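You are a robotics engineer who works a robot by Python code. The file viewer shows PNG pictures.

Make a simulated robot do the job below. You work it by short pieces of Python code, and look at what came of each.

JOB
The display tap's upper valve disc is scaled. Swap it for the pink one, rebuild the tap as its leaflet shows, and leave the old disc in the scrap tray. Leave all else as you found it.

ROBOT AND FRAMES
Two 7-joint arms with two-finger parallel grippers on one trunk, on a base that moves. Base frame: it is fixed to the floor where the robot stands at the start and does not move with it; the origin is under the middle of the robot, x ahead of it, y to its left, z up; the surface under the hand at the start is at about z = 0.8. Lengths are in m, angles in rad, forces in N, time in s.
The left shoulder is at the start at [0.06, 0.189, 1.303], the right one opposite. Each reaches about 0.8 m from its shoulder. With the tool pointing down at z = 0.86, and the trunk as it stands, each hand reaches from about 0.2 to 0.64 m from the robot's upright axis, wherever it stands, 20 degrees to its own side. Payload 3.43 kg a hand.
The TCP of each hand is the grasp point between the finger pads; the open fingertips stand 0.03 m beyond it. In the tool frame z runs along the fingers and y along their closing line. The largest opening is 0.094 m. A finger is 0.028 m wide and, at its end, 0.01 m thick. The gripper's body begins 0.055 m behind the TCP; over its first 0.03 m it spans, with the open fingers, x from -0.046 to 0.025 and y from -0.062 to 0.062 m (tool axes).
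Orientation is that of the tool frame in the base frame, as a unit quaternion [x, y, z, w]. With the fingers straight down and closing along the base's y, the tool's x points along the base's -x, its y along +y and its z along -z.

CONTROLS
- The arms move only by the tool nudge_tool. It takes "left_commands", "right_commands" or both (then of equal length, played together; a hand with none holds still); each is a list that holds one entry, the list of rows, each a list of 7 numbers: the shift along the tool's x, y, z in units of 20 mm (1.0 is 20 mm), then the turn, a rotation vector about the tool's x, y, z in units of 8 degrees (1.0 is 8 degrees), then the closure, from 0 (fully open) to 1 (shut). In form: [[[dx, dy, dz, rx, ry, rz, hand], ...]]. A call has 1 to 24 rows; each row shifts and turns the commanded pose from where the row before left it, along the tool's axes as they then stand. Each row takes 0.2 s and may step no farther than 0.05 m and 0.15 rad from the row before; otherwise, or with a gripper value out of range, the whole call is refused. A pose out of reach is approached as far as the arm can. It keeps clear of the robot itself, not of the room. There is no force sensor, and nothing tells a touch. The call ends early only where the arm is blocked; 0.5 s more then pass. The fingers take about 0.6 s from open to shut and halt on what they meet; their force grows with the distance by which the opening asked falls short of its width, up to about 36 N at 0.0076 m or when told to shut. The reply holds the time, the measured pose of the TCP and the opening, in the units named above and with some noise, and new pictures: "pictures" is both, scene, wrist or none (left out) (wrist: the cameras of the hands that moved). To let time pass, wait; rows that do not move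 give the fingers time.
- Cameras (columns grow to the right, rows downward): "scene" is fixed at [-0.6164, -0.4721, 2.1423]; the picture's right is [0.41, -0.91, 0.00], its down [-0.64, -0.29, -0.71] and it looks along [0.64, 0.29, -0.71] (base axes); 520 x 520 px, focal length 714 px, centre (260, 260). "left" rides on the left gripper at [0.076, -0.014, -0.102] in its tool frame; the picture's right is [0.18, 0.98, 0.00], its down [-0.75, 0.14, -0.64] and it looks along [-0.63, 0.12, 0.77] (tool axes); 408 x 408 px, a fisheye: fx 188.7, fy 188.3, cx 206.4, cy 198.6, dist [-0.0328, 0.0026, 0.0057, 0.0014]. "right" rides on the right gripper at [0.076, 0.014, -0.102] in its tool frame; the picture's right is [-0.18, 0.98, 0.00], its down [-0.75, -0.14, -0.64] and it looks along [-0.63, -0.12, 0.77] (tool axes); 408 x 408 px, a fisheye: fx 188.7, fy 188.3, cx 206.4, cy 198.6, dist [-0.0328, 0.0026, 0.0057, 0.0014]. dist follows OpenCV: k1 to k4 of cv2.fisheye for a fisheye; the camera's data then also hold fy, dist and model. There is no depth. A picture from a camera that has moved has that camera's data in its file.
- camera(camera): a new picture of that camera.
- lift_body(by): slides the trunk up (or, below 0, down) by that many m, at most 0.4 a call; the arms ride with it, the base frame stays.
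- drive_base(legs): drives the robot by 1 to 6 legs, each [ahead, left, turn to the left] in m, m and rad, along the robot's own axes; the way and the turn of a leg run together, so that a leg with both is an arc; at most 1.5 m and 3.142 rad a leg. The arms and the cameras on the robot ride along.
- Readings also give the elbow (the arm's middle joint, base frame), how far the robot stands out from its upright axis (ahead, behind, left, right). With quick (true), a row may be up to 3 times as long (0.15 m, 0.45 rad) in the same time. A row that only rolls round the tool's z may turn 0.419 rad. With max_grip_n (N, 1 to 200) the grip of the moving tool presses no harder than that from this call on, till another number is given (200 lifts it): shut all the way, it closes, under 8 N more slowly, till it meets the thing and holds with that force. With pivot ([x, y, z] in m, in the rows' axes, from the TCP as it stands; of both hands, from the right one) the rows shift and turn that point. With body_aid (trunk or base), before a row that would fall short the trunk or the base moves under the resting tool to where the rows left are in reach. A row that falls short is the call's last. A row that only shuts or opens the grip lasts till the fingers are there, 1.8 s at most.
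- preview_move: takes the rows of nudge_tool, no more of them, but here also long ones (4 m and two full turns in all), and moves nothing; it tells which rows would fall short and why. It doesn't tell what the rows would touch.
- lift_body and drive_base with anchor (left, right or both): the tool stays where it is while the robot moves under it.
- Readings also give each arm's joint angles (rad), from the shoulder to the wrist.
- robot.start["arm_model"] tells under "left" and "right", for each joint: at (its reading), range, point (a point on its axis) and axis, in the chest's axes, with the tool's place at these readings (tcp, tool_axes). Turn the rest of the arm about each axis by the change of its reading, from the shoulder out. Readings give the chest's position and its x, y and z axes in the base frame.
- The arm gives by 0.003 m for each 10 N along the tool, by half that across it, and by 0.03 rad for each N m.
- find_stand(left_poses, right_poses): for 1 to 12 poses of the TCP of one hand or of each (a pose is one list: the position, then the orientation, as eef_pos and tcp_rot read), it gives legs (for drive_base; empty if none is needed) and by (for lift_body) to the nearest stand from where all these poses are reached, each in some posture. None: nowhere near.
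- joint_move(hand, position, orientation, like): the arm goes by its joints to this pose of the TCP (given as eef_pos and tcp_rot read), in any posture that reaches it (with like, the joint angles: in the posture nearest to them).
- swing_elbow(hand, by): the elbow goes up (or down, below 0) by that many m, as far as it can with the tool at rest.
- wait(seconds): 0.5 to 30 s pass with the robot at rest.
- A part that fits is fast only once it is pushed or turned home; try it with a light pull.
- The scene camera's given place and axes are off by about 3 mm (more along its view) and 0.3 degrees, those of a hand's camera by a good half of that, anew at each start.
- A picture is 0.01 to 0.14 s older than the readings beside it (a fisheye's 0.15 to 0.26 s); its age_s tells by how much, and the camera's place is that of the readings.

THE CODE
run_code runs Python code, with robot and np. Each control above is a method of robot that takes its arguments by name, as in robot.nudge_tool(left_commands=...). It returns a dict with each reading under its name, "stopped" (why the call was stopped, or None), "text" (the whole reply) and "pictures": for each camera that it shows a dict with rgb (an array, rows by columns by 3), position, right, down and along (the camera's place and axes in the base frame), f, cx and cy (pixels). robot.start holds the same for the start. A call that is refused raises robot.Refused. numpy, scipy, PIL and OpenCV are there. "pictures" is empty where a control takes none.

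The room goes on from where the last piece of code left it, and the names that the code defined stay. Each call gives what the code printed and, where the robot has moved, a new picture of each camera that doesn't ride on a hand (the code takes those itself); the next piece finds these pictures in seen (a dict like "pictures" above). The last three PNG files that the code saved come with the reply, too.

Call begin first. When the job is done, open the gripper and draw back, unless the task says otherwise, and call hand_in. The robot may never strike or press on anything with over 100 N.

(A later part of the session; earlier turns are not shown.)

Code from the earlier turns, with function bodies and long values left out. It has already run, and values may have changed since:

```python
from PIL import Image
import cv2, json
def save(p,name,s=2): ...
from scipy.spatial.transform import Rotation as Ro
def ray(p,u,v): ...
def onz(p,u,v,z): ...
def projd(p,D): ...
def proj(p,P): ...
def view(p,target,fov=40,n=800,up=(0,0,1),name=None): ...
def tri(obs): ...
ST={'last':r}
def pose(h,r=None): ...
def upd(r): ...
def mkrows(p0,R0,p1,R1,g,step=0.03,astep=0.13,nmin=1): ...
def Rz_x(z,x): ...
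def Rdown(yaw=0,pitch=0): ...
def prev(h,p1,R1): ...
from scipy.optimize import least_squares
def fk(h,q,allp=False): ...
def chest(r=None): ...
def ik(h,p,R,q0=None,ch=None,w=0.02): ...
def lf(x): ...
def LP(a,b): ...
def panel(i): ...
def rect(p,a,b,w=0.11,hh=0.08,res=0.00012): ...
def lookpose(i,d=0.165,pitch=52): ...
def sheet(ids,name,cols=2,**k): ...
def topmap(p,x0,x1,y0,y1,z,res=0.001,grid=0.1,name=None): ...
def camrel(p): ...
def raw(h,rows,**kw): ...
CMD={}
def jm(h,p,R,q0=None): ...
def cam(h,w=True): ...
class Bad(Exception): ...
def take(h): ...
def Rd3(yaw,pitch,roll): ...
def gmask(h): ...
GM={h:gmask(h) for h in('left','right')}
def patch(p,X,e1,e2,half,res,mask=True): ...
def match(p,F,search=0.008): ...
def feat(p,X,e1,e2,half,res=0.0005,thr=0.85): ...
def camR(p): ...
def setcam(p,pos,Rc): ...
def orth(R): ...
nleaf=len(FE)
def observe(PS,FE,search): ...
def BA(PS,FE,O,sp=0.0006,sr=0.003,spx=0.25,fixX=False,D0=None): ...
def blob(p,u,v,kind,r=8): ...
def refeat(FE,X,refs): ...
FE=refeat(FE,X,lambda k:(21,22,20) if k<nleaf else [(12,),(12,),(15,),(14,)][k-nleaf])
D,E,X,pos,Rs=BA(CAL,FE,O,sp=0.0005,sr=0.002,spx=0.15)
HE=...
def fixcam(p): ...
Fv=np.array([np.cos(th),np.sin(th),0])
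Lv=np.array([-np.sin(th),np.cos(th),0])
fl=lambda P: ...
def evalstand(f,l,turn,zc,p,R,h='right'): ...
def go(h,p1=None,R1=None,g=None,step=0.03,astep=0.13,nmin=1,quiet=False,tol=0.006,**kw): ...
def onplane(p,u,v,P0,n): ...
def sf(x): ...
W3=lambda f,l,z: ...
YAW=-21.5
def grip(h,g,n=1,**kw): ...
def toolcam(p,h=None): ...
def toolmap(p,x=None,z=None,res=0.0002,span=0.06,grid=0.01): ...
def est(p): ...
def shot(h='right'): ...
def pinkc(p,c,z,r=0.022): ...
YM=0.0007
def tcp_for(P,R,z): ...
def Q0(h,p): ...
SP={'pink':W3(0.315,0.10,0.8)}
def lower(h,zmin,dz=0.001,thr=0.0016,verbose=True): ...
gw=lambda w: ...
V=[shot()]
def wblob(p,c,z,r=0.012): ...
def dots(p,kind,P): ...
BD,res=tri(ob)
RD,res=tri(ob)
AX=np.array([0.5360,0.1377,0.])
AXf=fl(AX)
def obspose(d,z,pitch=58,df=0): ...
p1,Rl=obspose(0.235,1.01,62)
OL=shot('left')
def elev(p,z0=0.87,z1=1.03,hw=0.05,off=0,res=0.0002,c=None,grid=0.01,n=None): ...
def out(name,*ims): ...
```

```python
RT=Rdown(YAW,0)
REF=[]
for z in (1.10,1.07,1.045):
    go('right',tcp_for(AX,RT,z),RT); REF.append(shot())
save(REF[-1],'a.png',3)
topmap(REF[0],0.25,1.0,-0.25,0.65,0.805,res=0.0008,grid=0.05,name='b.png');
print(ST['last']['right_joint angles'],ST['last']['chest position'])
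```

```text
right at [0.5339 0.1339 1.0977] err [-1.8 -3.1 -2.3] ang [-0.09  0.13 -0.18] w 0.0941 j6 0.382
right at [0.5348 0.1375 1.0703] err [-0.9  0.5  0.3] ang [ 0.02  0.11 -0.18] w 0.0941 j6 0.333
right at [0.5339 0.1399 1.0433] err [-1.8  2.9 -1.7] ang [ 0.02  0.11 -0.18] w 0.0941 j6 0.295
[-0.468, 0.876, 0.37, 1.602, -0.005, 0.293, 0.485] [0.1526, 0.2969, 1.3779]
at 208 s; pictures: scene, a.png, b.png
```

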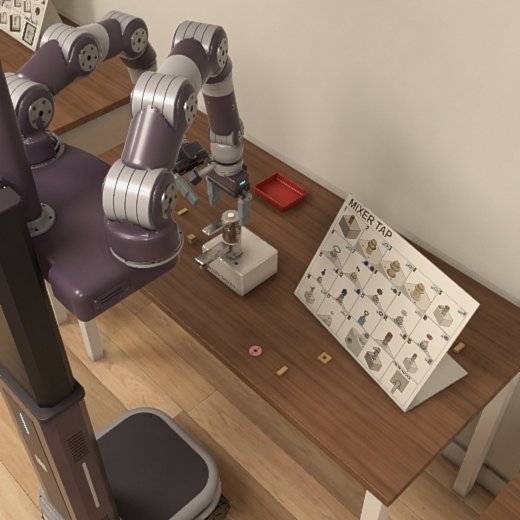

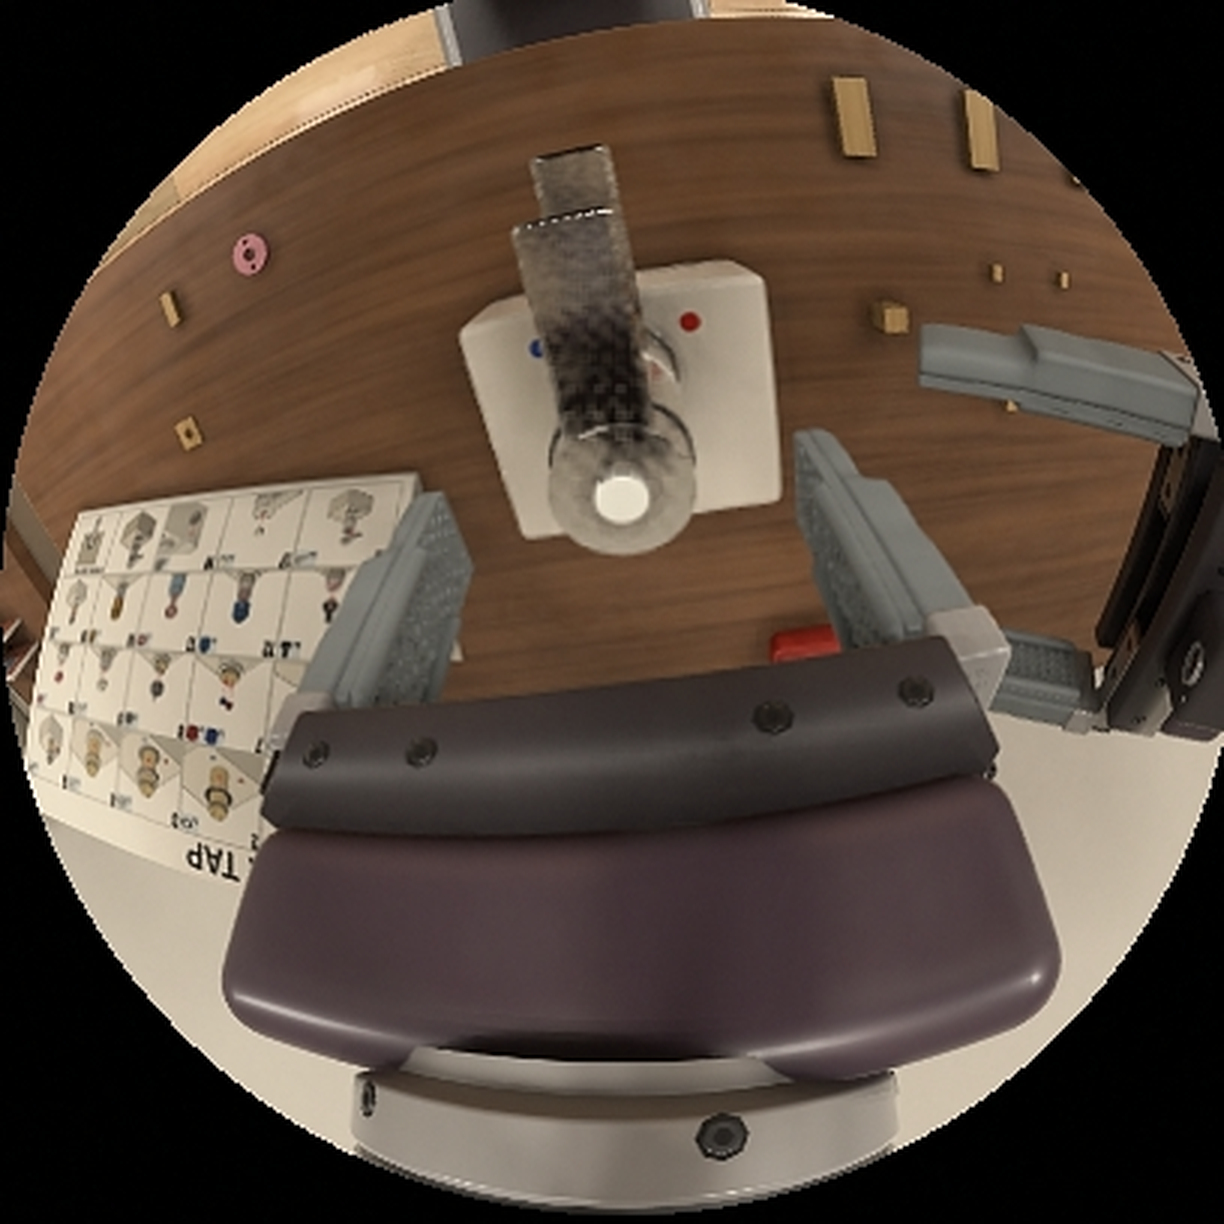

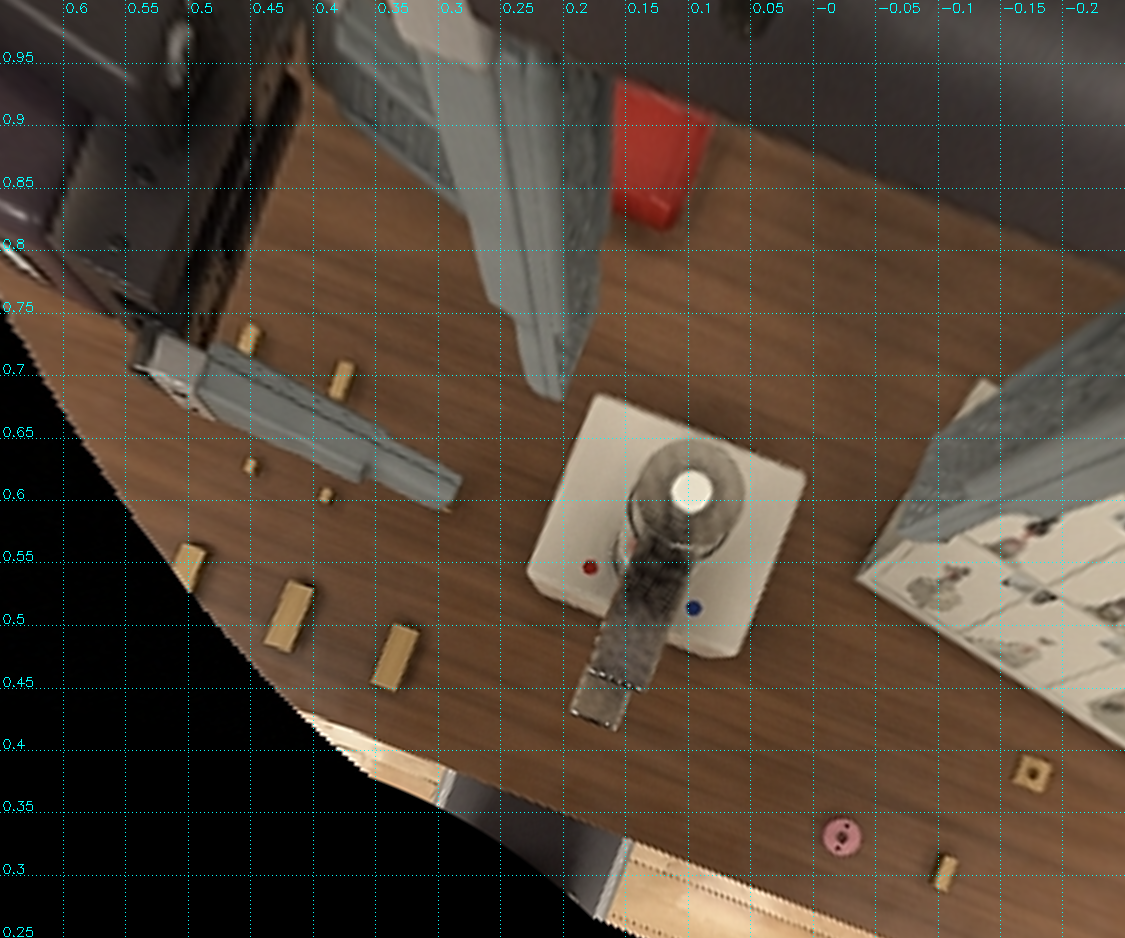

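```python
def gmask_w(p):
    m=np.zeros((408,408),np.uint8); cv2.circle(m,(206,199),199,255,-1); m[:2]=0
    cv2.fillPoly(m,[np.array([(84,262),(90,245),(100,234),(318,207),(337,245),(358,330),(340,408),(70,408),(70,320)],np.int32)],0)
    q=toolcam(p); w=p['w']/2
    for s_ in(1,-1):
        pts=[(x,YM+s_*(w+t),z) for x in(-.016,.015) for (t,z) in((-.001,.031),(.0115,.031),(.0125,.012),(.018,.011),(.021,-.04),(-.001,-.056),(.024,-.056))]
        cv2.fillConvexPoly(m,cv2.convexHull(proj(q,np.array(pts)).round().astype(np.int32)),0)
    return cv2.erode(m,np.ones((3,3),np.uint8))
def patch(p,X,e1,e2,half,res,mask=True):
    g=np.arange(-round(half/res),round(half/res)+1)*res; U,V_=np.meshgrid(g,g)
    m=proj(p,X+U[...,None]*e1+V_[...,None]*e2).astype(np.float32)
    im=cv2.remap(p['rgb'],m[...,0],m[...,1],cv2.INTER_CUBIC).astype(np.float32)
    if 'mask' not in p: p['mask']=gmask_w(p) if p['h']=='right' else GM['left']
    ok=cv2.remap(p['mask'],m[...,0],m[...,1],cv2.INTER_NEAREST)>0
    return cv2.GaussianBlur(im,(0,0),0.0007/res),ok
r0=REF[0]
def frommap(u,v,z): return onz(r0,*proj(r0,[1.0-v*0.0008,0.65-u*0.0008,0.805]),z)
LM=[]; names=[]
def addf(n,refs,X_,e1,e2,half,thr=0.85):
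    for ref in refs:
        f=feat(ref,X_,e1,e2,half,thr=thr)
        if f: LM.append(f); names.append(n); return
    print('no',n)
for n,u,v,z,hf in (('strip1',396,657,.806,.034),('strip2',289,617,.806,.034),('tiny1',326,495,.806,.009),('tiny2',251,465,.806,.009),('plate',1033,773,.8024,.02),('blk',945,873,.807,.02)):
    addf(n,[REF[1],REF[0],REF[2]],frommap(u,v,z),Fv,Lv,hf)
addf('cube',[REF[2]],onz(REF[2],297,106,0.815),Fv,Lv,0.015)
addf('red',REF[::-1],np.array([*onz(REF[1],*blob(REF[1],*proj(REF[1],RD),'red'),0.8805)]),Fv,Lv,0.008)
addf('blue',[REF[0]],BD,Fv,Lv,0.0065)
for n,u,v in (('cFL',530,575),('cBL',597,397),('cFR',737,655)):
    addf(n,[REF[1],REF[0]],frommap(u,v,0.88),Fv,Lv,0.012,thr=0.9)
for k in range(nleaf):
    F=FE[k]
    if fl(X[k])[1]>-0.12: addf('leaf%d'%k,[REF[1],REF[2],REF[0]],X[k],F['e1'],F['e2'],F['half'])
# extra views to fix the depths
for p_ in (W3(0.43,0.27,1.09),W3(0.47,0.30,1.075),W3(0.42,0.35,1.08),W3(0.40,0.31,1.13),W3(0.40,0.22,1.08)):
    go('right',p_,quiet=True); REF.append(shot())
PS=REF+V
O=observe(PS,LM,0.006); print(len(O),np.bincount(O[:,0].astype(int)),dict(zip(names,np.bincount(O[:,1].astype(int),minlength=len(LM)))))
D_,E_,X_,pos_,Rs_=BA(PS,LM,O,sp=0.0005,sr=0.0015,spx=0.15)
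for n,a,f in zip(names,X_,LM): print(n,a,((a-f['X'])*1000).round(1))
print((E_[:,:3]*1000).round(1))
```

```text
no strip2
no cBL
no leaf0
no leaf1
no leaf2
no leaf8
no leaf9
no leaf10
no leaf11
no leaf18
no leaf19
no leaf21
no leaf28
no leaf29
242 [24 24 23 18 22 23 20 10  3  9 20 22 24] {'strip1': np.int64(9), 'tiny1': np.int64(11), 'tiny2': np.int64(11), 'plate': np.int64(12), 'blk': np.int64(13), 'cube': np.int64(11), 'red': np.int64(9), 'blue': np.int64(9), 'cFL': np.int64(9), 'cFR': np.int64(9), 'leaf3': np.int64(7), 'leaf4': np.int64(7), 'leaf6': np.int64(10), 'leaf12': np.int64(10), 'leaf13': np.int64(7), 'leaf15': np.int64(10), 'leaf20': np.int64(7), 'leaf22': np.int64(10), 'leaf23': np.int64(9), 'leaf25': np.int64(11), 'leaf30': np.int64(10), 'leaf31': np.int64(7), 'leaf32': np.int64(12), 'leaf33': np.int64(10), 'leaf35': np.int64(12)}
px rms 0.07344845417965433 D mm [0.7848 0.5883 0.1459] deg [ 0.0632 -0.115   0.018 ] sd [2.8726 2.8739 2.875  3.5819 2.7127 2.4624]
strip1 [0.474  0.3319 0.8074] [-0.4 -0.9  1.4]
tiny1 [0.6025 0.3872 0.8074] [-1.2 -1.5  1.4]
tiny2 [0.6265 0.4471 0.8069] [-1.1 -1.4  0.9]
plate [ 0.3808 -0.1774  0.8035] [-0.2  1.3  1.1]
blk [ 0.3021 -0.104   0.8075] [-0.3  0.6  0.5]
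cube [0.5997 0.2929 0.82  ] [-2.4 -2.2  5. ]
red [0.5319 0.1782 0.8802] [-0.2 -0.4 -0.3]
blue [0.5043 0.1119 0.8812] [0.  0.6 0.5]
cFL [0.5269 0.2171 0.8767] [ 0.5  0.4 -3.3]
cFR [0.4743 0.0799 0.871 ] [-0.2 -2.5 -9. ]
leaf3 [ 0.5224 -0.2695  1.0038] [-0.5  2.6  0.4]
leaf4 [ 0.5552 -0.2451  1.0295] [-0.7  3.   0.4]
leaf6 [ 0.5126 -0.3125  1.0295] [-0.5  3.5  0.5]
leaf12 [ 0.4946 -0.2532  0.9474] [-0.4  1.5  0.2]
leaf13 [ 0.5274 -0.2278  0.9734] [-0.6  2.8  0.8]
leaf15 [ 0.4848 -0.2968  0.973 ] [-0.4  1.6  0.2]
leaf20 [ 0.5098 -0.1683  0.8906] [-0.5  0.9  0.1]
leaf22 [ 0.4667 -0.2362  0.8908] [-0.5  0.9  0. ]
leaf23 [ 0.4996 -0.2116  0.9167] [-0.5  1.5  0.4]
leaf25 [ 0.4569 -0.2792  0.9173] [-0.3  1.8  0.7]
leaf30 [ 0.4818 -0.1519  0.8335] [-0.6 -0.2 -0.8]
leaf31 [ 0.5145 -0.1266  0.8599] [-0.6  1.   0.3]
leaf32 [ 0.4388 -0.2191  0.834 ] [-0.6  0.6 -0.1]
leaf33 [ 0.4715 -0.1955  0.8594] [-0.6  0.2 -0.3]
leaf35 [ 0.429  -0.2634  0.8598] [-0.5  0.2 -0.1]
[[-0.1  0.1 -0. ]
 [-0.3 -0.1 -0.8]
 [-0.6 -0.2  0.2]
 [ 0.4 -0.3 -0.1]
 [-0.5  0.4  0.5]
 [ 0.4  0.3 -0.5]
 [ 0.4  0.2  0.6]
 [-0.3 -0.  -0.2]
 [-0.1 -0.2 -0.2]
 [ 0.   0.1 -0.1]
 [ 0.8 -0.4 -0.2]
 [ 0.  -0.5  0.2]
 [-0.   0.5  0.8]]
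at 217 s; pictures: scene
```

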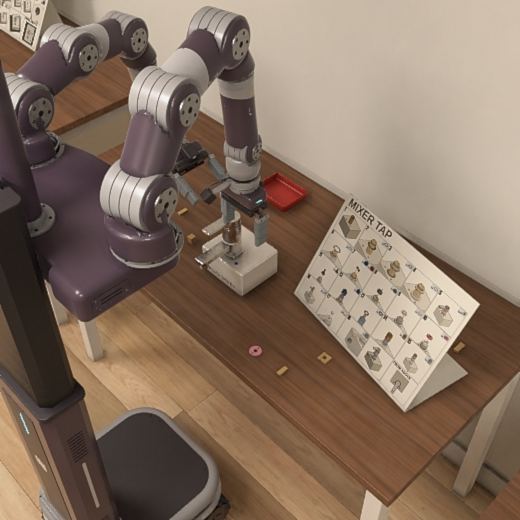

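```python
import inspect
keep=[i for i,n in enumerate(names) if n!='cFR']; LM=[LM[i] for i in keep]; names=[names[i] for i in keep]
def BA0(PS,FE,O,sp=0.0005,sr=0.0015,spx=0.15):
    n=len(PS); m=len(FE); I=O[:,0].astype(int); K=O[:,1].astype(int); X0=np.array([f['X'] for f in FE])
    P0=np.array([p['position'] for p in PS]); R0_=np.array([orth(camR(p)) for p in PS])
    def unpack(x):
        E=x[:6*n].reshape(n,6); return E,X0+x[6*n:].reshape(m,3),P0+E[:,:3],Ro.from_rotvec(E[:,3:]).as_matrix()@R0_
    unit=dict(PS[0]); unit['right'],unit['down'],unit['along']=np.eye(3)
    def f(x):
        E,X,pos,Rs=unpack(x)
        r=(projd(unit,np.einsum('nij,ni->nj',Rs[I],X[K]-pos[I]))-O[:,2:4])/spx
        r=r/np.sqrt(np.sqrt(1+(np.linalg.norm(r,axis=1,keepdims=True)/2)**2))
        return np.r_[r.ravel(),(E/np.r_[[sp]*3,[sr]*3]).ravel(),(X-X0).ravel()/0.02]
    x=np.zeros(6*n+3*m)
    for it in range(8):
        r=f(x); J=np.stack([(f(x+np.eye(1,len(x),j)[0]*1e-6)-r)/1e-6 for j in range(len(x))],1); x=x-np.linalg.solve(J.T@J,J.T@r)
    print('px rms',np.sqrt((f(x)[:2*len(O)]**2).mean())*spx); return unpack(x)
PS2=PS
for it in range(2):
    O=observe(PS2,LM,0.005); E_,X_,pos_,Rs_=BA0(PS,LM,O); PS2=[setcam(p,pos_[i],Rs_[i]) for i,p in enumerate(PS)]
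    for k,F in enumerate(LM):
        for ref in ((0,) if names[k]=='blue' else (2,1,0)):
            f=feat(PS2[ref],X_[k],F['e1'],F['e2'],F['half'],thr=F['thr'])
            if f: LM[k]=f; break
        else: F['X']=X_[k]
print([(n,f['X']) for n,f in zip(names[:9],LM)])
def loc(p,extra=()):
    "refine the fused pose of a right-hand picture on the landmark map"
    ob=[(F['X'],m[0],names[k]) for k,F in enumerate(LM) for m in [match(p,F,0.004)] if m]
    if len(ob)<4: p['nlm']=len(ob); return p
    Xs=np.array([o[0] for o in ob]); UV=np.array([o[1] for o in ob]); t,Rc=HE['right']; P0,R0_=p['P'],p['Rt']
    def mk(x):
        R=Ro.from_rotvec(x[3:]).as_matrix()@R0_; q=setcam(p,P0+x[:3]+R@t,R@Rc); q['P']=P0+x[:3]; q['Rt']=R; return q
    def f(x):
        r=(proj(mk(x),Xs)-UV)/0.12; r=r/np.sqrt(np.sqrt(1+(np.linalg.norm(r,axis=1,keepdims=True)/1.5)**2))
        return np.r_[r.ravel(),x[:3]/0.0005,x[3:]/0.0015]
    s=least_squares(f,np.zeros(6),x_scale=1e-3,diff_step=None); q=mk(s.x); q['nlm']=len(ob); q['sd']=np.sqrt(np.diag(np.linalg.inv(s.jac.T@s.jac)))
    q['rms']=np.sqrt(((proj(q,Xs)-UV)**2).mean()); q['lms']=[o[2] for o in ob]; return q
def look():
    return loc(shot('right'))
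def rep(p,tag=''):
    e=p['P']-CMD['right'][0]; a=p['P']+p['Rt']@np.array([0,YM,0.03])-AX
    print(tag,'z %.4f'%p['P'][2],'err flz',(fl(e)*1000).round(1),'tip-axis',(fl(a)[:2]*1000).round(1),'ang',fl(np.degrees(Ro.from_matrix(p['Rt']@CMD['right'][1].T).as_rotvec())).round(2),'w',p['w'],'n',p['nlm'])
cs=[wblob(loc(p),AX,1.006)[0] for p in PS[:7]]; print(np.array(cs))
go('right',tcp_for(AX,RT,1.09),quiet=True); p=look(); rep(p); print(p['sd'],p['rms'])
for z in (1.085,1.08,1.075,1.07): go('right',tcp_for(AX,RT,z),quiet=True); rep(look(),'5mm')
for z in (1.05,1.07,1.09): go('right',tcp_for(AX,RT,z),quiet=True); rep(look(),'20mm fast')
for z in (1.07,1.05,1.07,1.09): go('right',tcp_for(AX,RT,z),quiet=True,step=0.002); rep(look(),'20mm slow')
for z in np.arange(1.089,1.083,-0.001): go('right',tcp_for(AX,RT,z),quiet=True); rep(look(),'1mm')
```

```text
px rms 0.06425349160104563
px rms 0.0756412997858221
[('strip1', array([0.4734, 0.3317, 0.8073])), ('tiny1', array([0.6018, 0.3875, 0.8075])), ('tiny2', array([0.6255, 0.447 , 0.8074])), ('plate', array([ 0.3811, -0.1778,  0.8026])), ('blk', array([ 0.3022, -0.1044,  0.8064])), ('cube', array([0.5989, 0.293 , 0.8202])), ('red', array([0.5314, 0.178 , 0.8802])), ('blue', array([0.5041, 0.1118, 0.8809])), ('cFL', array([0.5265, 0.2169, 0.8768]))]
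[[0.5365 0.1378 1.006 ]
 [0.5367 0.1378 1.006 ]
 [0.5368 0.1379 1.006 ]
 [0.5361 0.1376 1.006 ]
 [0.5365 0.1376 1.006 ]
 [0.5365 0.1379 1.006 ]
 [0.5365 0.1379 1.006 ]]
 z 1.0891 err flz [-1.5  1.  -0.9] tip-axis [-1.5  0.9] ang [-0.13  0.13 -0.14] w 0.0941 n 23
[0.0002 0.0002 0.0002 0.0005 0.0008 0.0003] 0.05155157788750353
5mm z 1.0854 err flz [-1.4  0.9  0.4] tip-axis [-1.5  0.8] ang [-0.11  0.09 -0.12] w 0.0941 n 23
5mm z 1.0810 err flz [-1.2  0.5  1. ] tip-axis [-1.3  0.5] ang [-0.1   0.13 -0.14] w 0.0941 n 23
5mm z 1.0749 err flz [-1.5  1.4 -0.1] tip-axis [-1.5  1.4] ang [-0.09  0.1  -0.11] w 0.0941 n 23
5mm z 1.0710 err flz [-1.5  1.   1. ] tip-axis [-1.6  0.9] ang [-0.09  0.11 -0.12] w 0.0941 n 23
20mm fast z 1.0498 err flz [-0.7  0.5 -0.2] tip-axis [-0.7  0.4] ang [-0.1   0.09 -0.13] w 0.0941 n 22
20mm fast z 1.0693 err flz [ 0.1 -0.4 -0.7] tip-axis [ 0.1 -0.5] ang [-0.08  0.06 -0.11] w 0.0941 n 23
20mm fast z 1.0888 err flz [-1.6  0.9 -1.2] tip-axis [-1.6  0.8] ang [-0.09  0.06 -0.11] w 0.0941 n 23
20mm slow z 1.0708 err flz [-0.8  1.3  0.8] tip-axis [-0.9  1.3] ang [-0.1   0.11 -0.12] w 0.0941 n 23
20mm slow z 1.0511 err flz [-0.6  0.4  1.1] tip-axis [-0.7  0.4] ang [-0.11  0.12 -0.14] w 0.0941 n 22
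20mm slow z 1.0693 err flz [-0.3  1.5 -0.7] tip-axis [-0.3  1.4] ang [-0.12  0.1  -0.13] w 0.0941 n 23
20mm slow z 1.0892 err flz [-0.5  0.8 -0.8] tip-axis [-0.6  0.7] ang [-0.1   0.12 -0.12] w 0.0941 n 23
1mm z 1.0886 err flz [-0.9  0.2 -0.4] tip-axis [-0.9  0.2] ang [-0.08  0.11 -0.12] w 0.0941 n 23
1mm z 1.0876 err flz [-1.1  1.2 -0.4] tip-axis [-1.2  1.1] ang [-0.09  0.1  -0.13] w 0.0941 n 23
1mm z 1.0868 err flz [-1.4  0.6 -0.2] tip-axis [-1.5  0.6] ang [-0.1   0.09 -0.12] w 0.0941 n 23
1mm z 1.0859 err flz [-0.9  1.  -0.1] tip-axis [-1.   0.9] ang [-0.12  0.12 -0.13] w 0.0941 n 23
1mm z 1.0848 err flz [-1.1  0.1 -0.2] tip-axis [-1.2  0.1] ang [-0.1   0.12 -0.12] w 0.0941 n 23
1mm z 1.0842 err flz [-0.7  0.2  0.2] tip-axis [-0.8  0.2] ang [-0.07  0.12 -0.11] w 0.0941 n 23
1mm z 1.0830 err flz [-1.  -0.1  0. ] tip-axis [-1.  -0.1] ang [-0.12  0.11 -0.13] w 0.0941 n 23
at 246 s; pictures: scene
```

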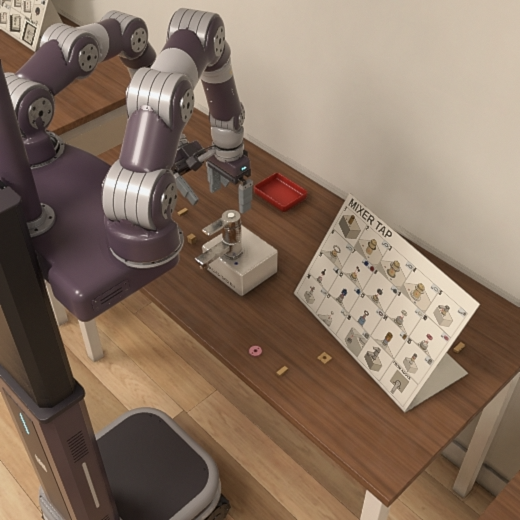

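```python
AX=np.array([0.5365,0.1378,0.]); AXf=fl(AX)
def servo(z,R=None,c=None,tol=0.0004,n=5,off=(0,YM,0.03),verbose=True,ztol=0.0007,gain=0.8,step=0.01):
    "bring the tool point off onto the vertical through c, TCP at height z"
    R=CMD['right'][1] if R is None else R; c=AX if c is None else c; off=np.array(off)
    tgt=np.array([c[0],c[1],0])-R@off; tgt[2]=z
    go('right',tgt+BIAS,R,quiet=True,step=step)
    for i in range(n):
        p=look(); e=p['P']+p['Rt']@off-np.array([c[0],c[1],0]); e[2]=p['P'][2]-z
        if np.hypot(*e[:2])<tol and abs(e[2])<ztol or i==n-1: break
        d=-gain*e
        if abs(e[2])<ztol*0.6: d[2]=0
        go('right',CMD['right'][0]+d,quiet=True)
    if verbose: print('servo',i,'z %.4f'%p['P'][2],'e flz',(fl(e)*1000).round(2),'cmd-tgt',(fl(CMD['right'][0]-tgt)*1000).round(1),'n',p['nlm'],'w',p['w'])
    return p
BIAS=W3(0.001,-0.0006,0)
def lshot(w=True):
    p=est(cam('left',w)); p['position']=p['position']+[0,0,0.0018]; return p
OL0=lshot()
grip('right',gw(0.062))
servo(1.045); p=servo(1.0165)
OL=lshot(False); out('a.png',elev(OL,z0=0.92,z1=1.05,hw=0.06),elev(OL,z0=0.92,z1=1.05,hw=0.06,off=0.031)); save(p,'b.png')
```

```text
servo 4 z 1.0449 e flz [ 0.31 -0.46 -0.05] cmd-tgt [ 0.7 -1.9  0.8] n 22 w 0.0615
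servo 2 z 1.0168 e flz [ 0.31 -0.02  0.3 ] cmd-tgt [ 0.9 -1.9  0. ] n 22 w 0.0615
at 256 s; pictures: scene, a.png, b.png
```

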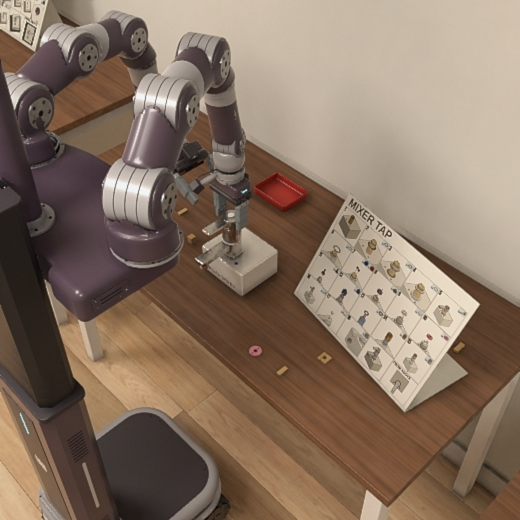

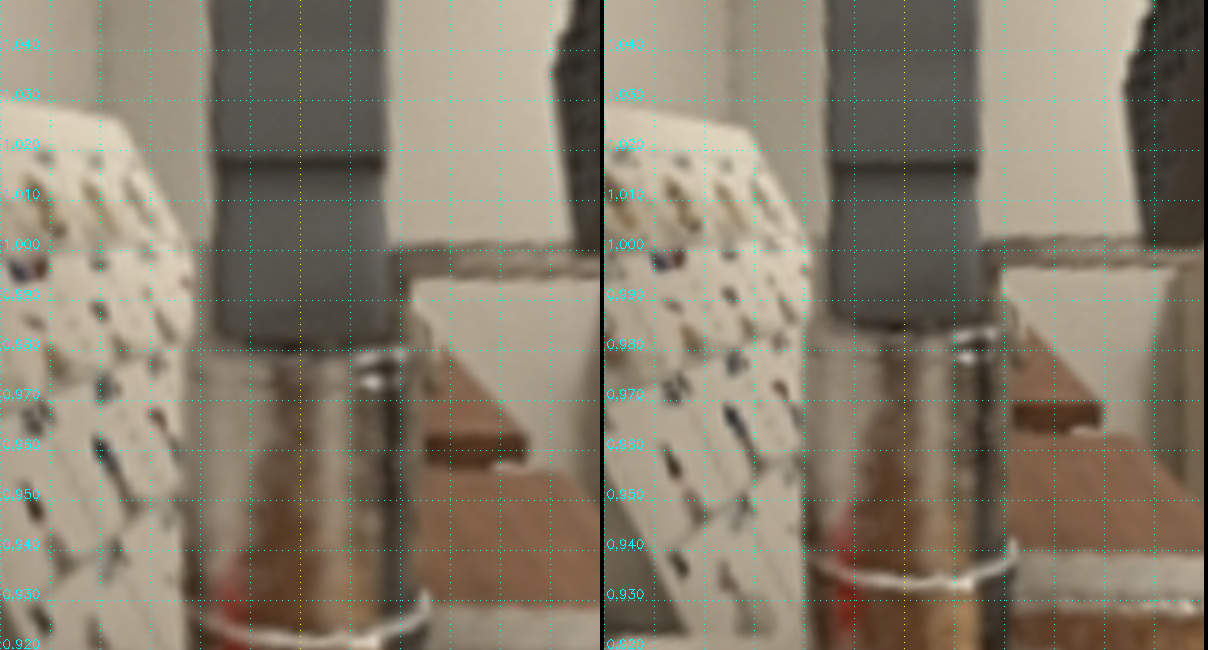

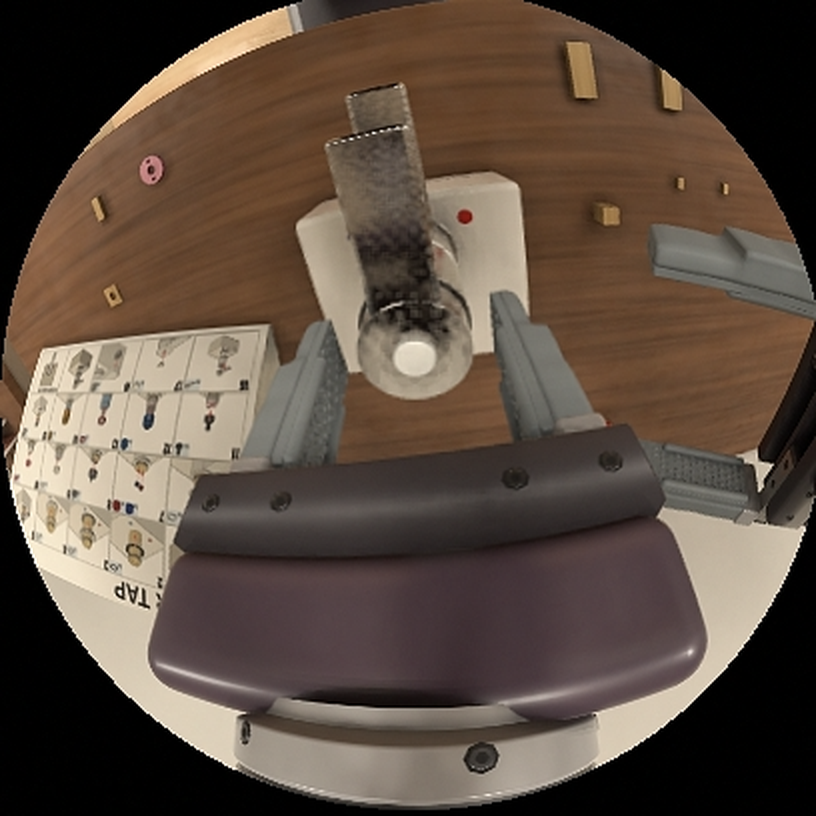

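```python
p=servo(1.0178)
print(grip('right',1.0,max_grip_n=30)); p=look(); rep(p,'gripped')
REC={'lever':dict(grip=p,cmd=CMD['right'])}
OLa=lshot(False)
def pull(n,dz=0.001,free=0.0012,h='right',minrise=0.002):
    z0=look()['P'][2]; c0=CMD[h][0][2]
    for i in range(n):
        go(h,CMD[h][0]+[0,0,dz],quiet=True,tol=0.02); p=look(); rep(p,'pull %.1f rise %.1f'%((CMD[h][0][2]-c0)*1000,(p['P'][2]-z0)*1000))
        if p['P'][2]-z0>minrise: break
    return p
p=pull(5)
OL=lshot(False); out('a.png',elev(OLa,z0=0.86,z1=1.03,hw=0.06),elev(OL,z0=0.86,z1=1.03,hw=0.06))
```

```text
servo 3 z 1.0176 e flz [ 0.08  0.11 -0.24] cmd-tgt [ 1.2 -0.5  0.9] n 22 w 0.0615
0.0434
gripped z 1.0172 err flz [-0.7  0.8 -1.5] tip-axis [0.5 0.3] ang [ 0.03  0.   -0.04] w 0.0434 n 22
pull 1.0 rise 0.8 z 1.0181 err flz [-0.2  0.9 -1.6] tip-axis [0.9 0.4] ang [ 0.06 -0.01 -0.04] w 0.0434 n 22
pull 2.0 rise 2.5 z 1.0198 err flz [ 0.1  1.  -0.9] tip-axis [1.2 0.5] ang [ 0.05 -0.05 -0.03] w 0.0434 n 22
at 264 s; pictures: scene, a.png
```

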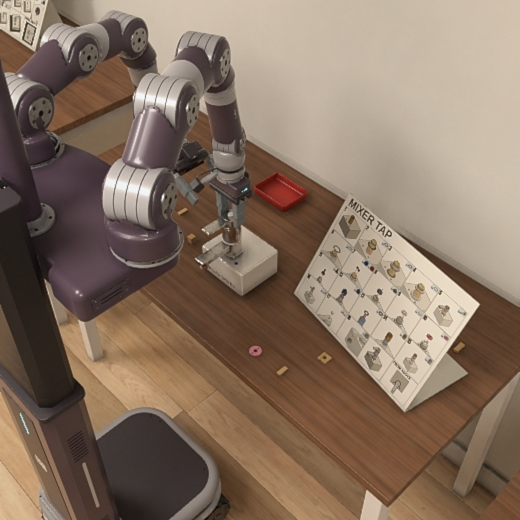

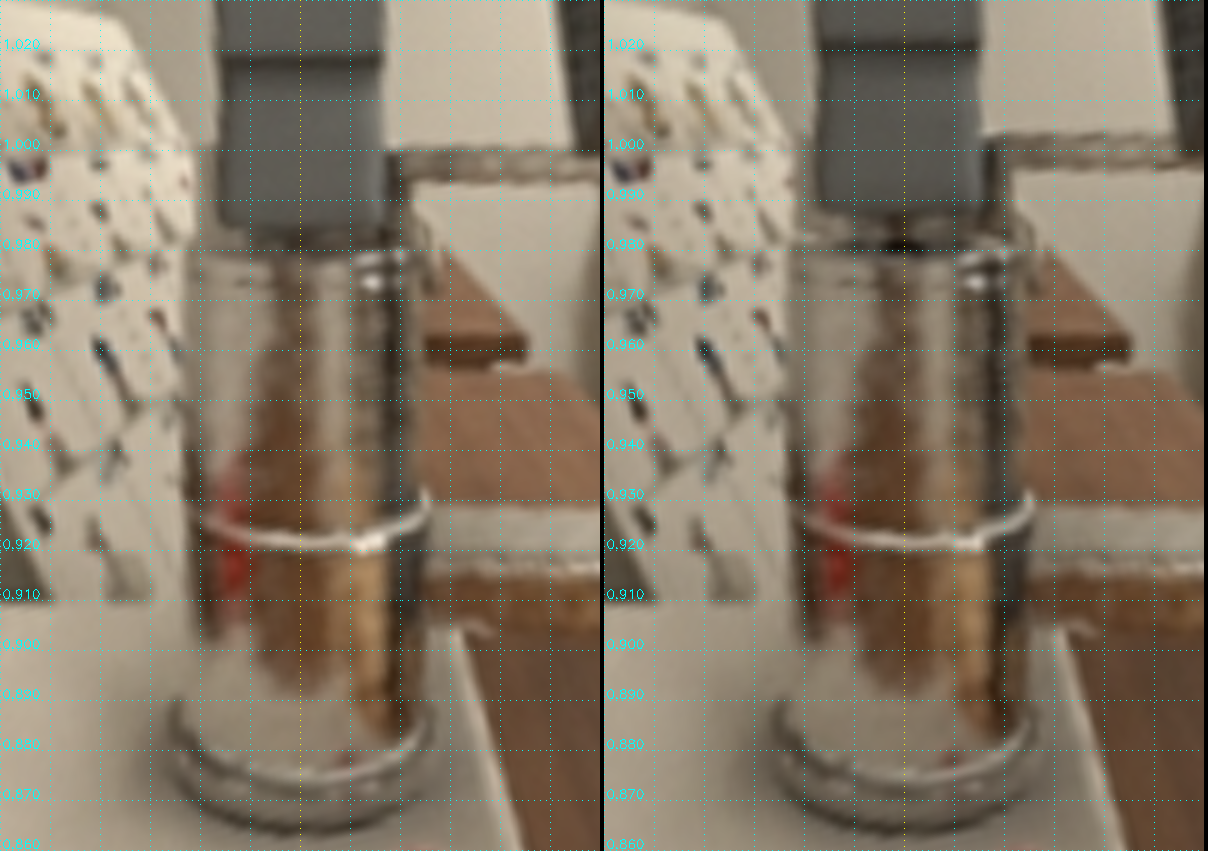

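```python
def rise(z1,dz=0.003,off=(0,YM,0.03),c=None,gain=0.5,verbose=True,stall=0.003):
    c=AX if c is None else c; p=look(); b=CMD['right'][0][2]-p['P'][2]
    while p['P'][2]<z1-dz/2:
        e=p['P']+p['Rt']@np.array(off)-c; e[2]=0
        go('right',CMD['right'][0]+[0,0,dz]-gain*e,quiet=True,tol=0.02); p=look()
        if verbose: rep(p)
        if CMD['right'][0][2]-p['P'][2]-b>stall: print('STALL'); break
    return p
p=rise(1.032); OLa=lshot(False); p=rise(1.05,dz=0.005); OL=lshot(False)
out('a.png',elev(OLa,z0=0.92,z1=1.06,hw=0.06),elev(OL,z0=0.92,z1=1.06,hw=0.06)); save(p,'b.png')
```

```text
z 1.0223 err flz [-0.3  1.5 -1.4] tip-axis [0.3 0.7] ang [ 0.04 -0.03 -0.03] w 0.0434 n 22
 z 1.0260 err flz [-0.   1.4 -0.7] tip-axis [0.4 0.3] ang [ 0.03  0.   -0.04] w 0.0434 n 22
 z 1.0298 err flz [0.2 1.  0.1] tip-axis [ 0.4 -0.3] ang [ 0.04 -0.   -0.03] w 0.0434 n 22
 z 1.0321 err flz [-1.1  1.1 -0.6] tip-axis [-1.1 -0.1] ang [ 0.05  0.01 -0.04] w 0.0434 n 22
 z 1.0368 err flz [-0.5  0.5 -0.9] tip-axis [ 0.1 -0.5] ang [ 0.03 -0.03 -0.03] w 0.0434 n 22
 z 1.0423 err flz [ 0.4  0.5 -0.4] tip-axis [ 0.9 -0.3] ang [ 0.06 -0.02 -0.03] w 0.0434 n 22
 z 1.0460 err flz [-0.2  0.1 -1.7] tip-axis [-0.2 -0.5] ang [ 0.06  0.02 -0.03] w 0.0434 n 22
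 z 1.0506 err flz [ 0.1  0.2 -2.1] tip-axis [ 0.2 -0.2] ang [ 0.04 -0.02 -0.04] w 0.0434 n 22
at 274 s; pictures: scene, a.png, b.png
```

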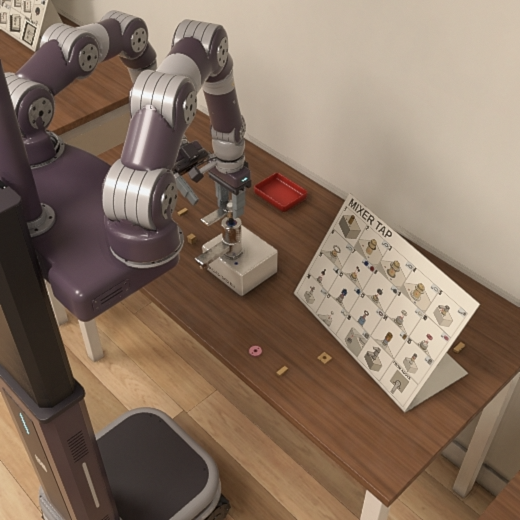

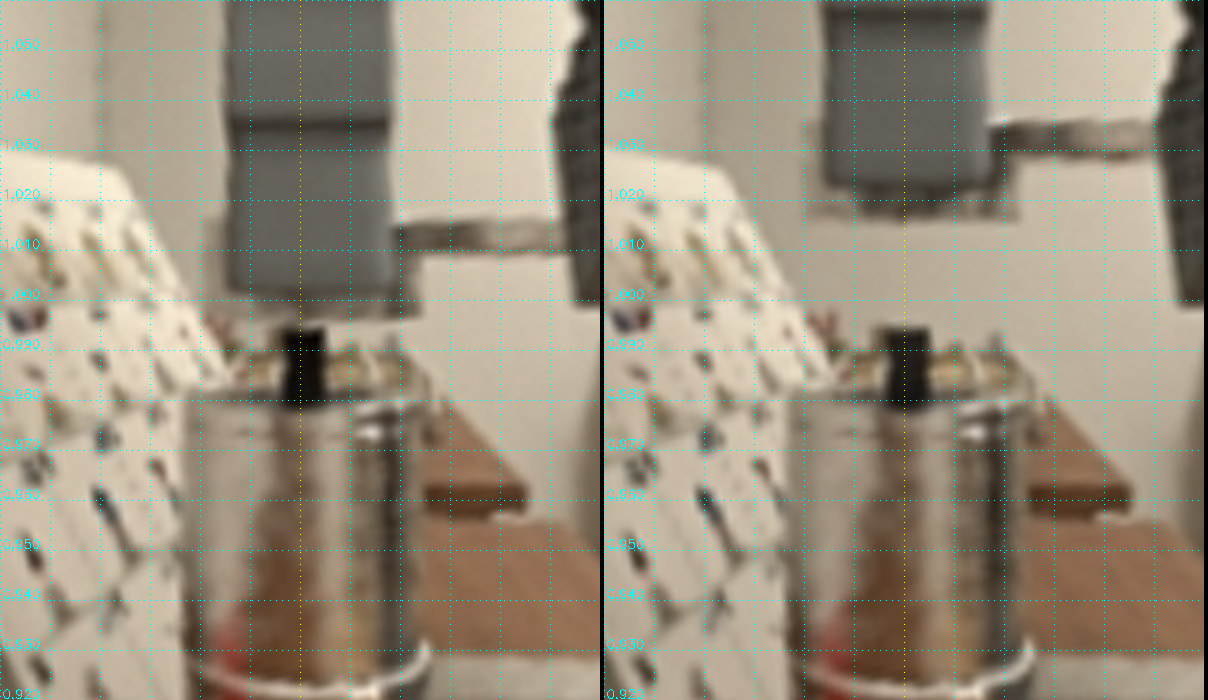

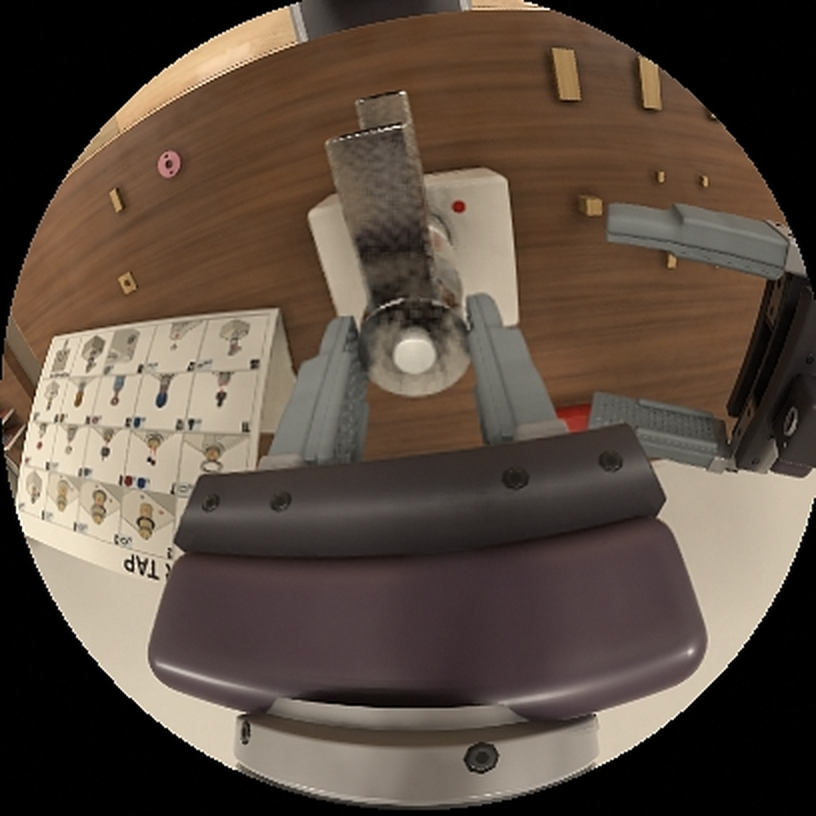

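```python
REC['lever']['held']=p
def carry(spot,zc,zlow,R=None):
    R=RT if R is None else R
    go('right',[*CMD['right'][0][:2],zc],quiet=True)
    mid=W3(0.40,0.17,zc); go('right',mid,R,quiet=True)
    go('right',tcp_for(spot,R,zc if zc<0.95 else max(0.95,zlow+0.06)),quiet=True); go('right',tcp_for(spot,R,zlow),step=0.015)
SP['lever']=W3(0.375,-0.11,0.8)
carry(SP['lever'],1.07,0.842); p=shot(); print(ST['last']['right_joint angles'])
go('right',CMD['right'][0]-[0,0,0.005],quiet=True); p,hit=lower('right',0.830,thr=0.0008); save(p,'a.png'); REC['lever']['down']=p; REC['lever']['cmddown']=CMD['right']
```

```text
right at [ 0.3079 -0.2405  0.8416] err [-0.4 -0.1 -0.4] ang [ 0.09 -0.13 -0.06] w 0.0434 j6 0.171
[0.744, 1.403, 0.485, 1.08, 0.017, 0.171, -0.75]
  cmd z 0.8360  z 0.8356 err [-0.7  2.1 -0.4] ang [ 0.11 -0.07 -0.03] 0.0434
  cmd z 0.8350  z 0.8355 err [0.  1.5 0.5] ang [ 0.1  -0.06 -0.01] 0.0434
  cmd z 0.8340  z 0.8352 err [-0.2  0.9  1.2] ang [ 0.09 -0.08 -0.05] 0.0434
at 286 s; pictures: scene, a.png
```

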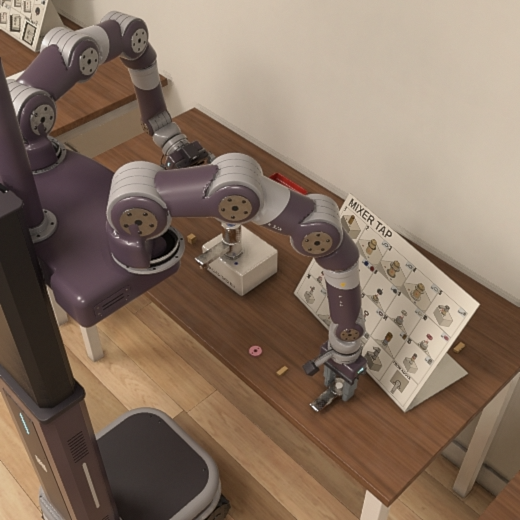

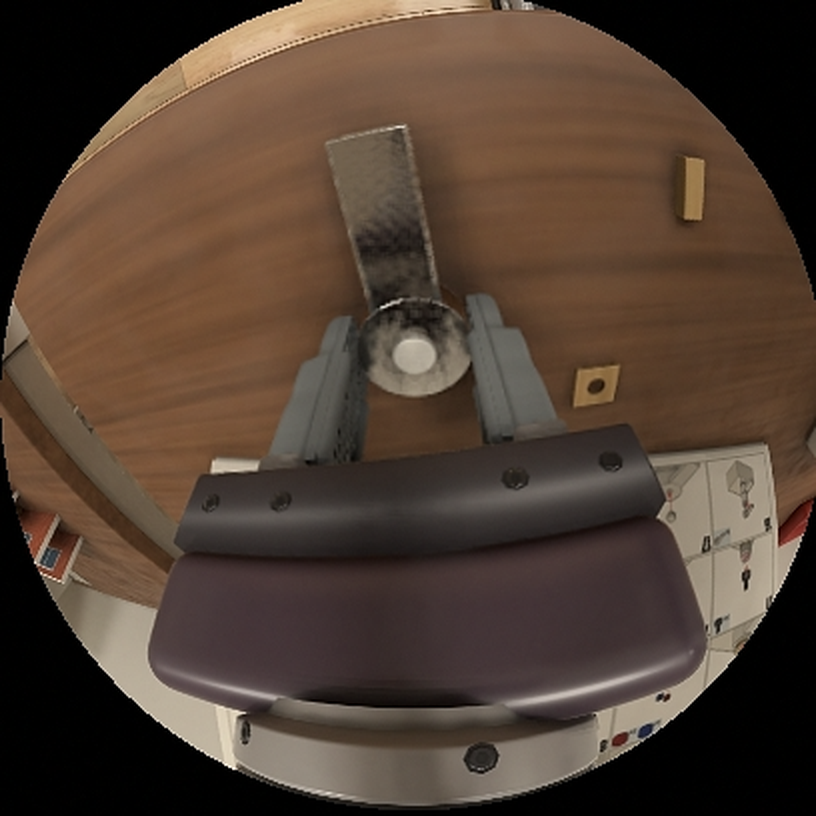

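```python
print(grip('right',gw(0.05))); p=shot(); print(grip('right',gw(0.062))); p=shot(); REC['lever']['rel']=p
def crop(p,box=(130,50,290,230),s=4): return np.array(Image.fromarray(p['rgb']).crop(box).resize(((box[2]-box[0])*s,(box[3]-box[1])*s),Image.LANCZOS))
out('a.png',crop(REC['lever']['down']),crop(p)); print(p['P'])
```

```text
0.05
0.0623
[ 0.3084 -0.2392  0.8326]
at 288 s; pictures: scene, a.png
```

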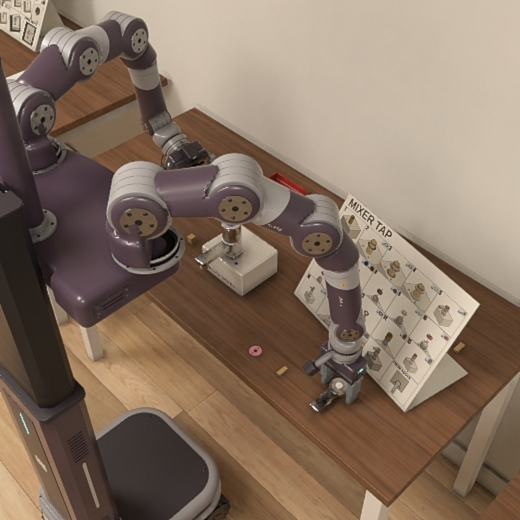

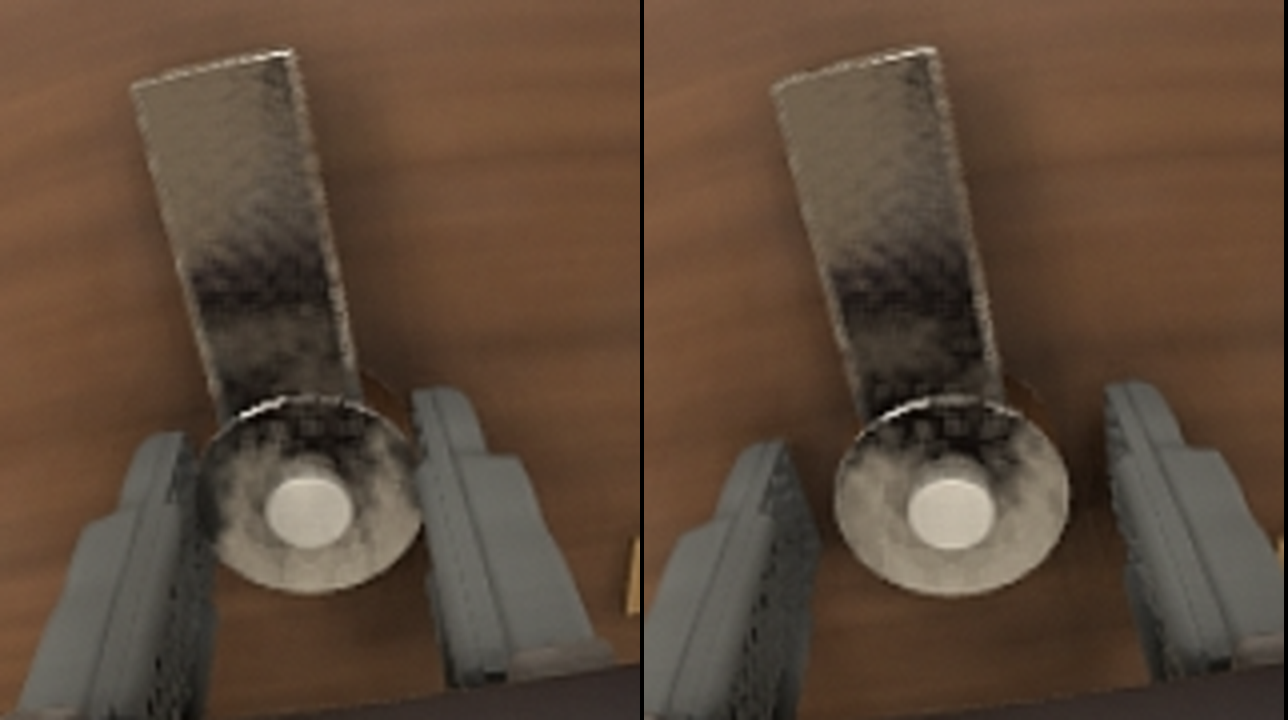

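```python
def leave(zc=1.07):
    go('right',CMD['right'][0]+[0,0,0.07],step=0.015,quiet=True)
    q=fl(CMD['right'][0]); go('right',W3(q[0],q[1],max(0.96,q[2])),quiet=True); go('right',W3(0.40,0.17,zc),RT,quiet=True)
def topview(z,df=0.06):
    go('right',W3(AXf[0]+df,AXf[1]-0.0147,z),RT,quiet=True); return look()
def tmap(p,z,r=0.03,res=0.0001,c=None,grid=0.01):
    "top view in tap axes (f up, l left) around c"
    c=AX if c is None else c; g=np.arange(r,-r,-res); Lg,Fg=np.meshgrid(g,g)
    m=proj(p,np.array([c[0],c[1],z])+Fg[...,None]*Fv+Lg[...,None]*Lv).astype(np.float32)
    im=cv2.remap(p['rgb'],m[...,0],m[...,1],cv2.INTER_CUBIC).copy()
    if grid:
        for u in np.arange(-np.floor(r/grid)*grid,r,grid):
            k=int(round((r-u)/res)); col=(0,255,255) if abs(u)>1e-6 else (255,255,0)
            if k<len(g): im[::8,k:k+1]=col; im[k:k+1,::8]=col
    return im
def gam(im,g=0.6): return (255*(im/255.)**g).astype(np.uint8)
leave(); go('right',W3(0.42,0.28,1.06),quiet=True)
T=topview(1.035); TV={'dome':T}; OL=lshot(False)
go('right',tcp_for(AX,RT,1.035),quiet=True); T2_=look()
out('a.png',gam(tmap(T,0.994)),gam(tmap(T2_,0.982))); save(T,'b.png'); print(T['nlm'])
```

```text
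20
at 298 s; pictures: scene, a.png, b.png
```

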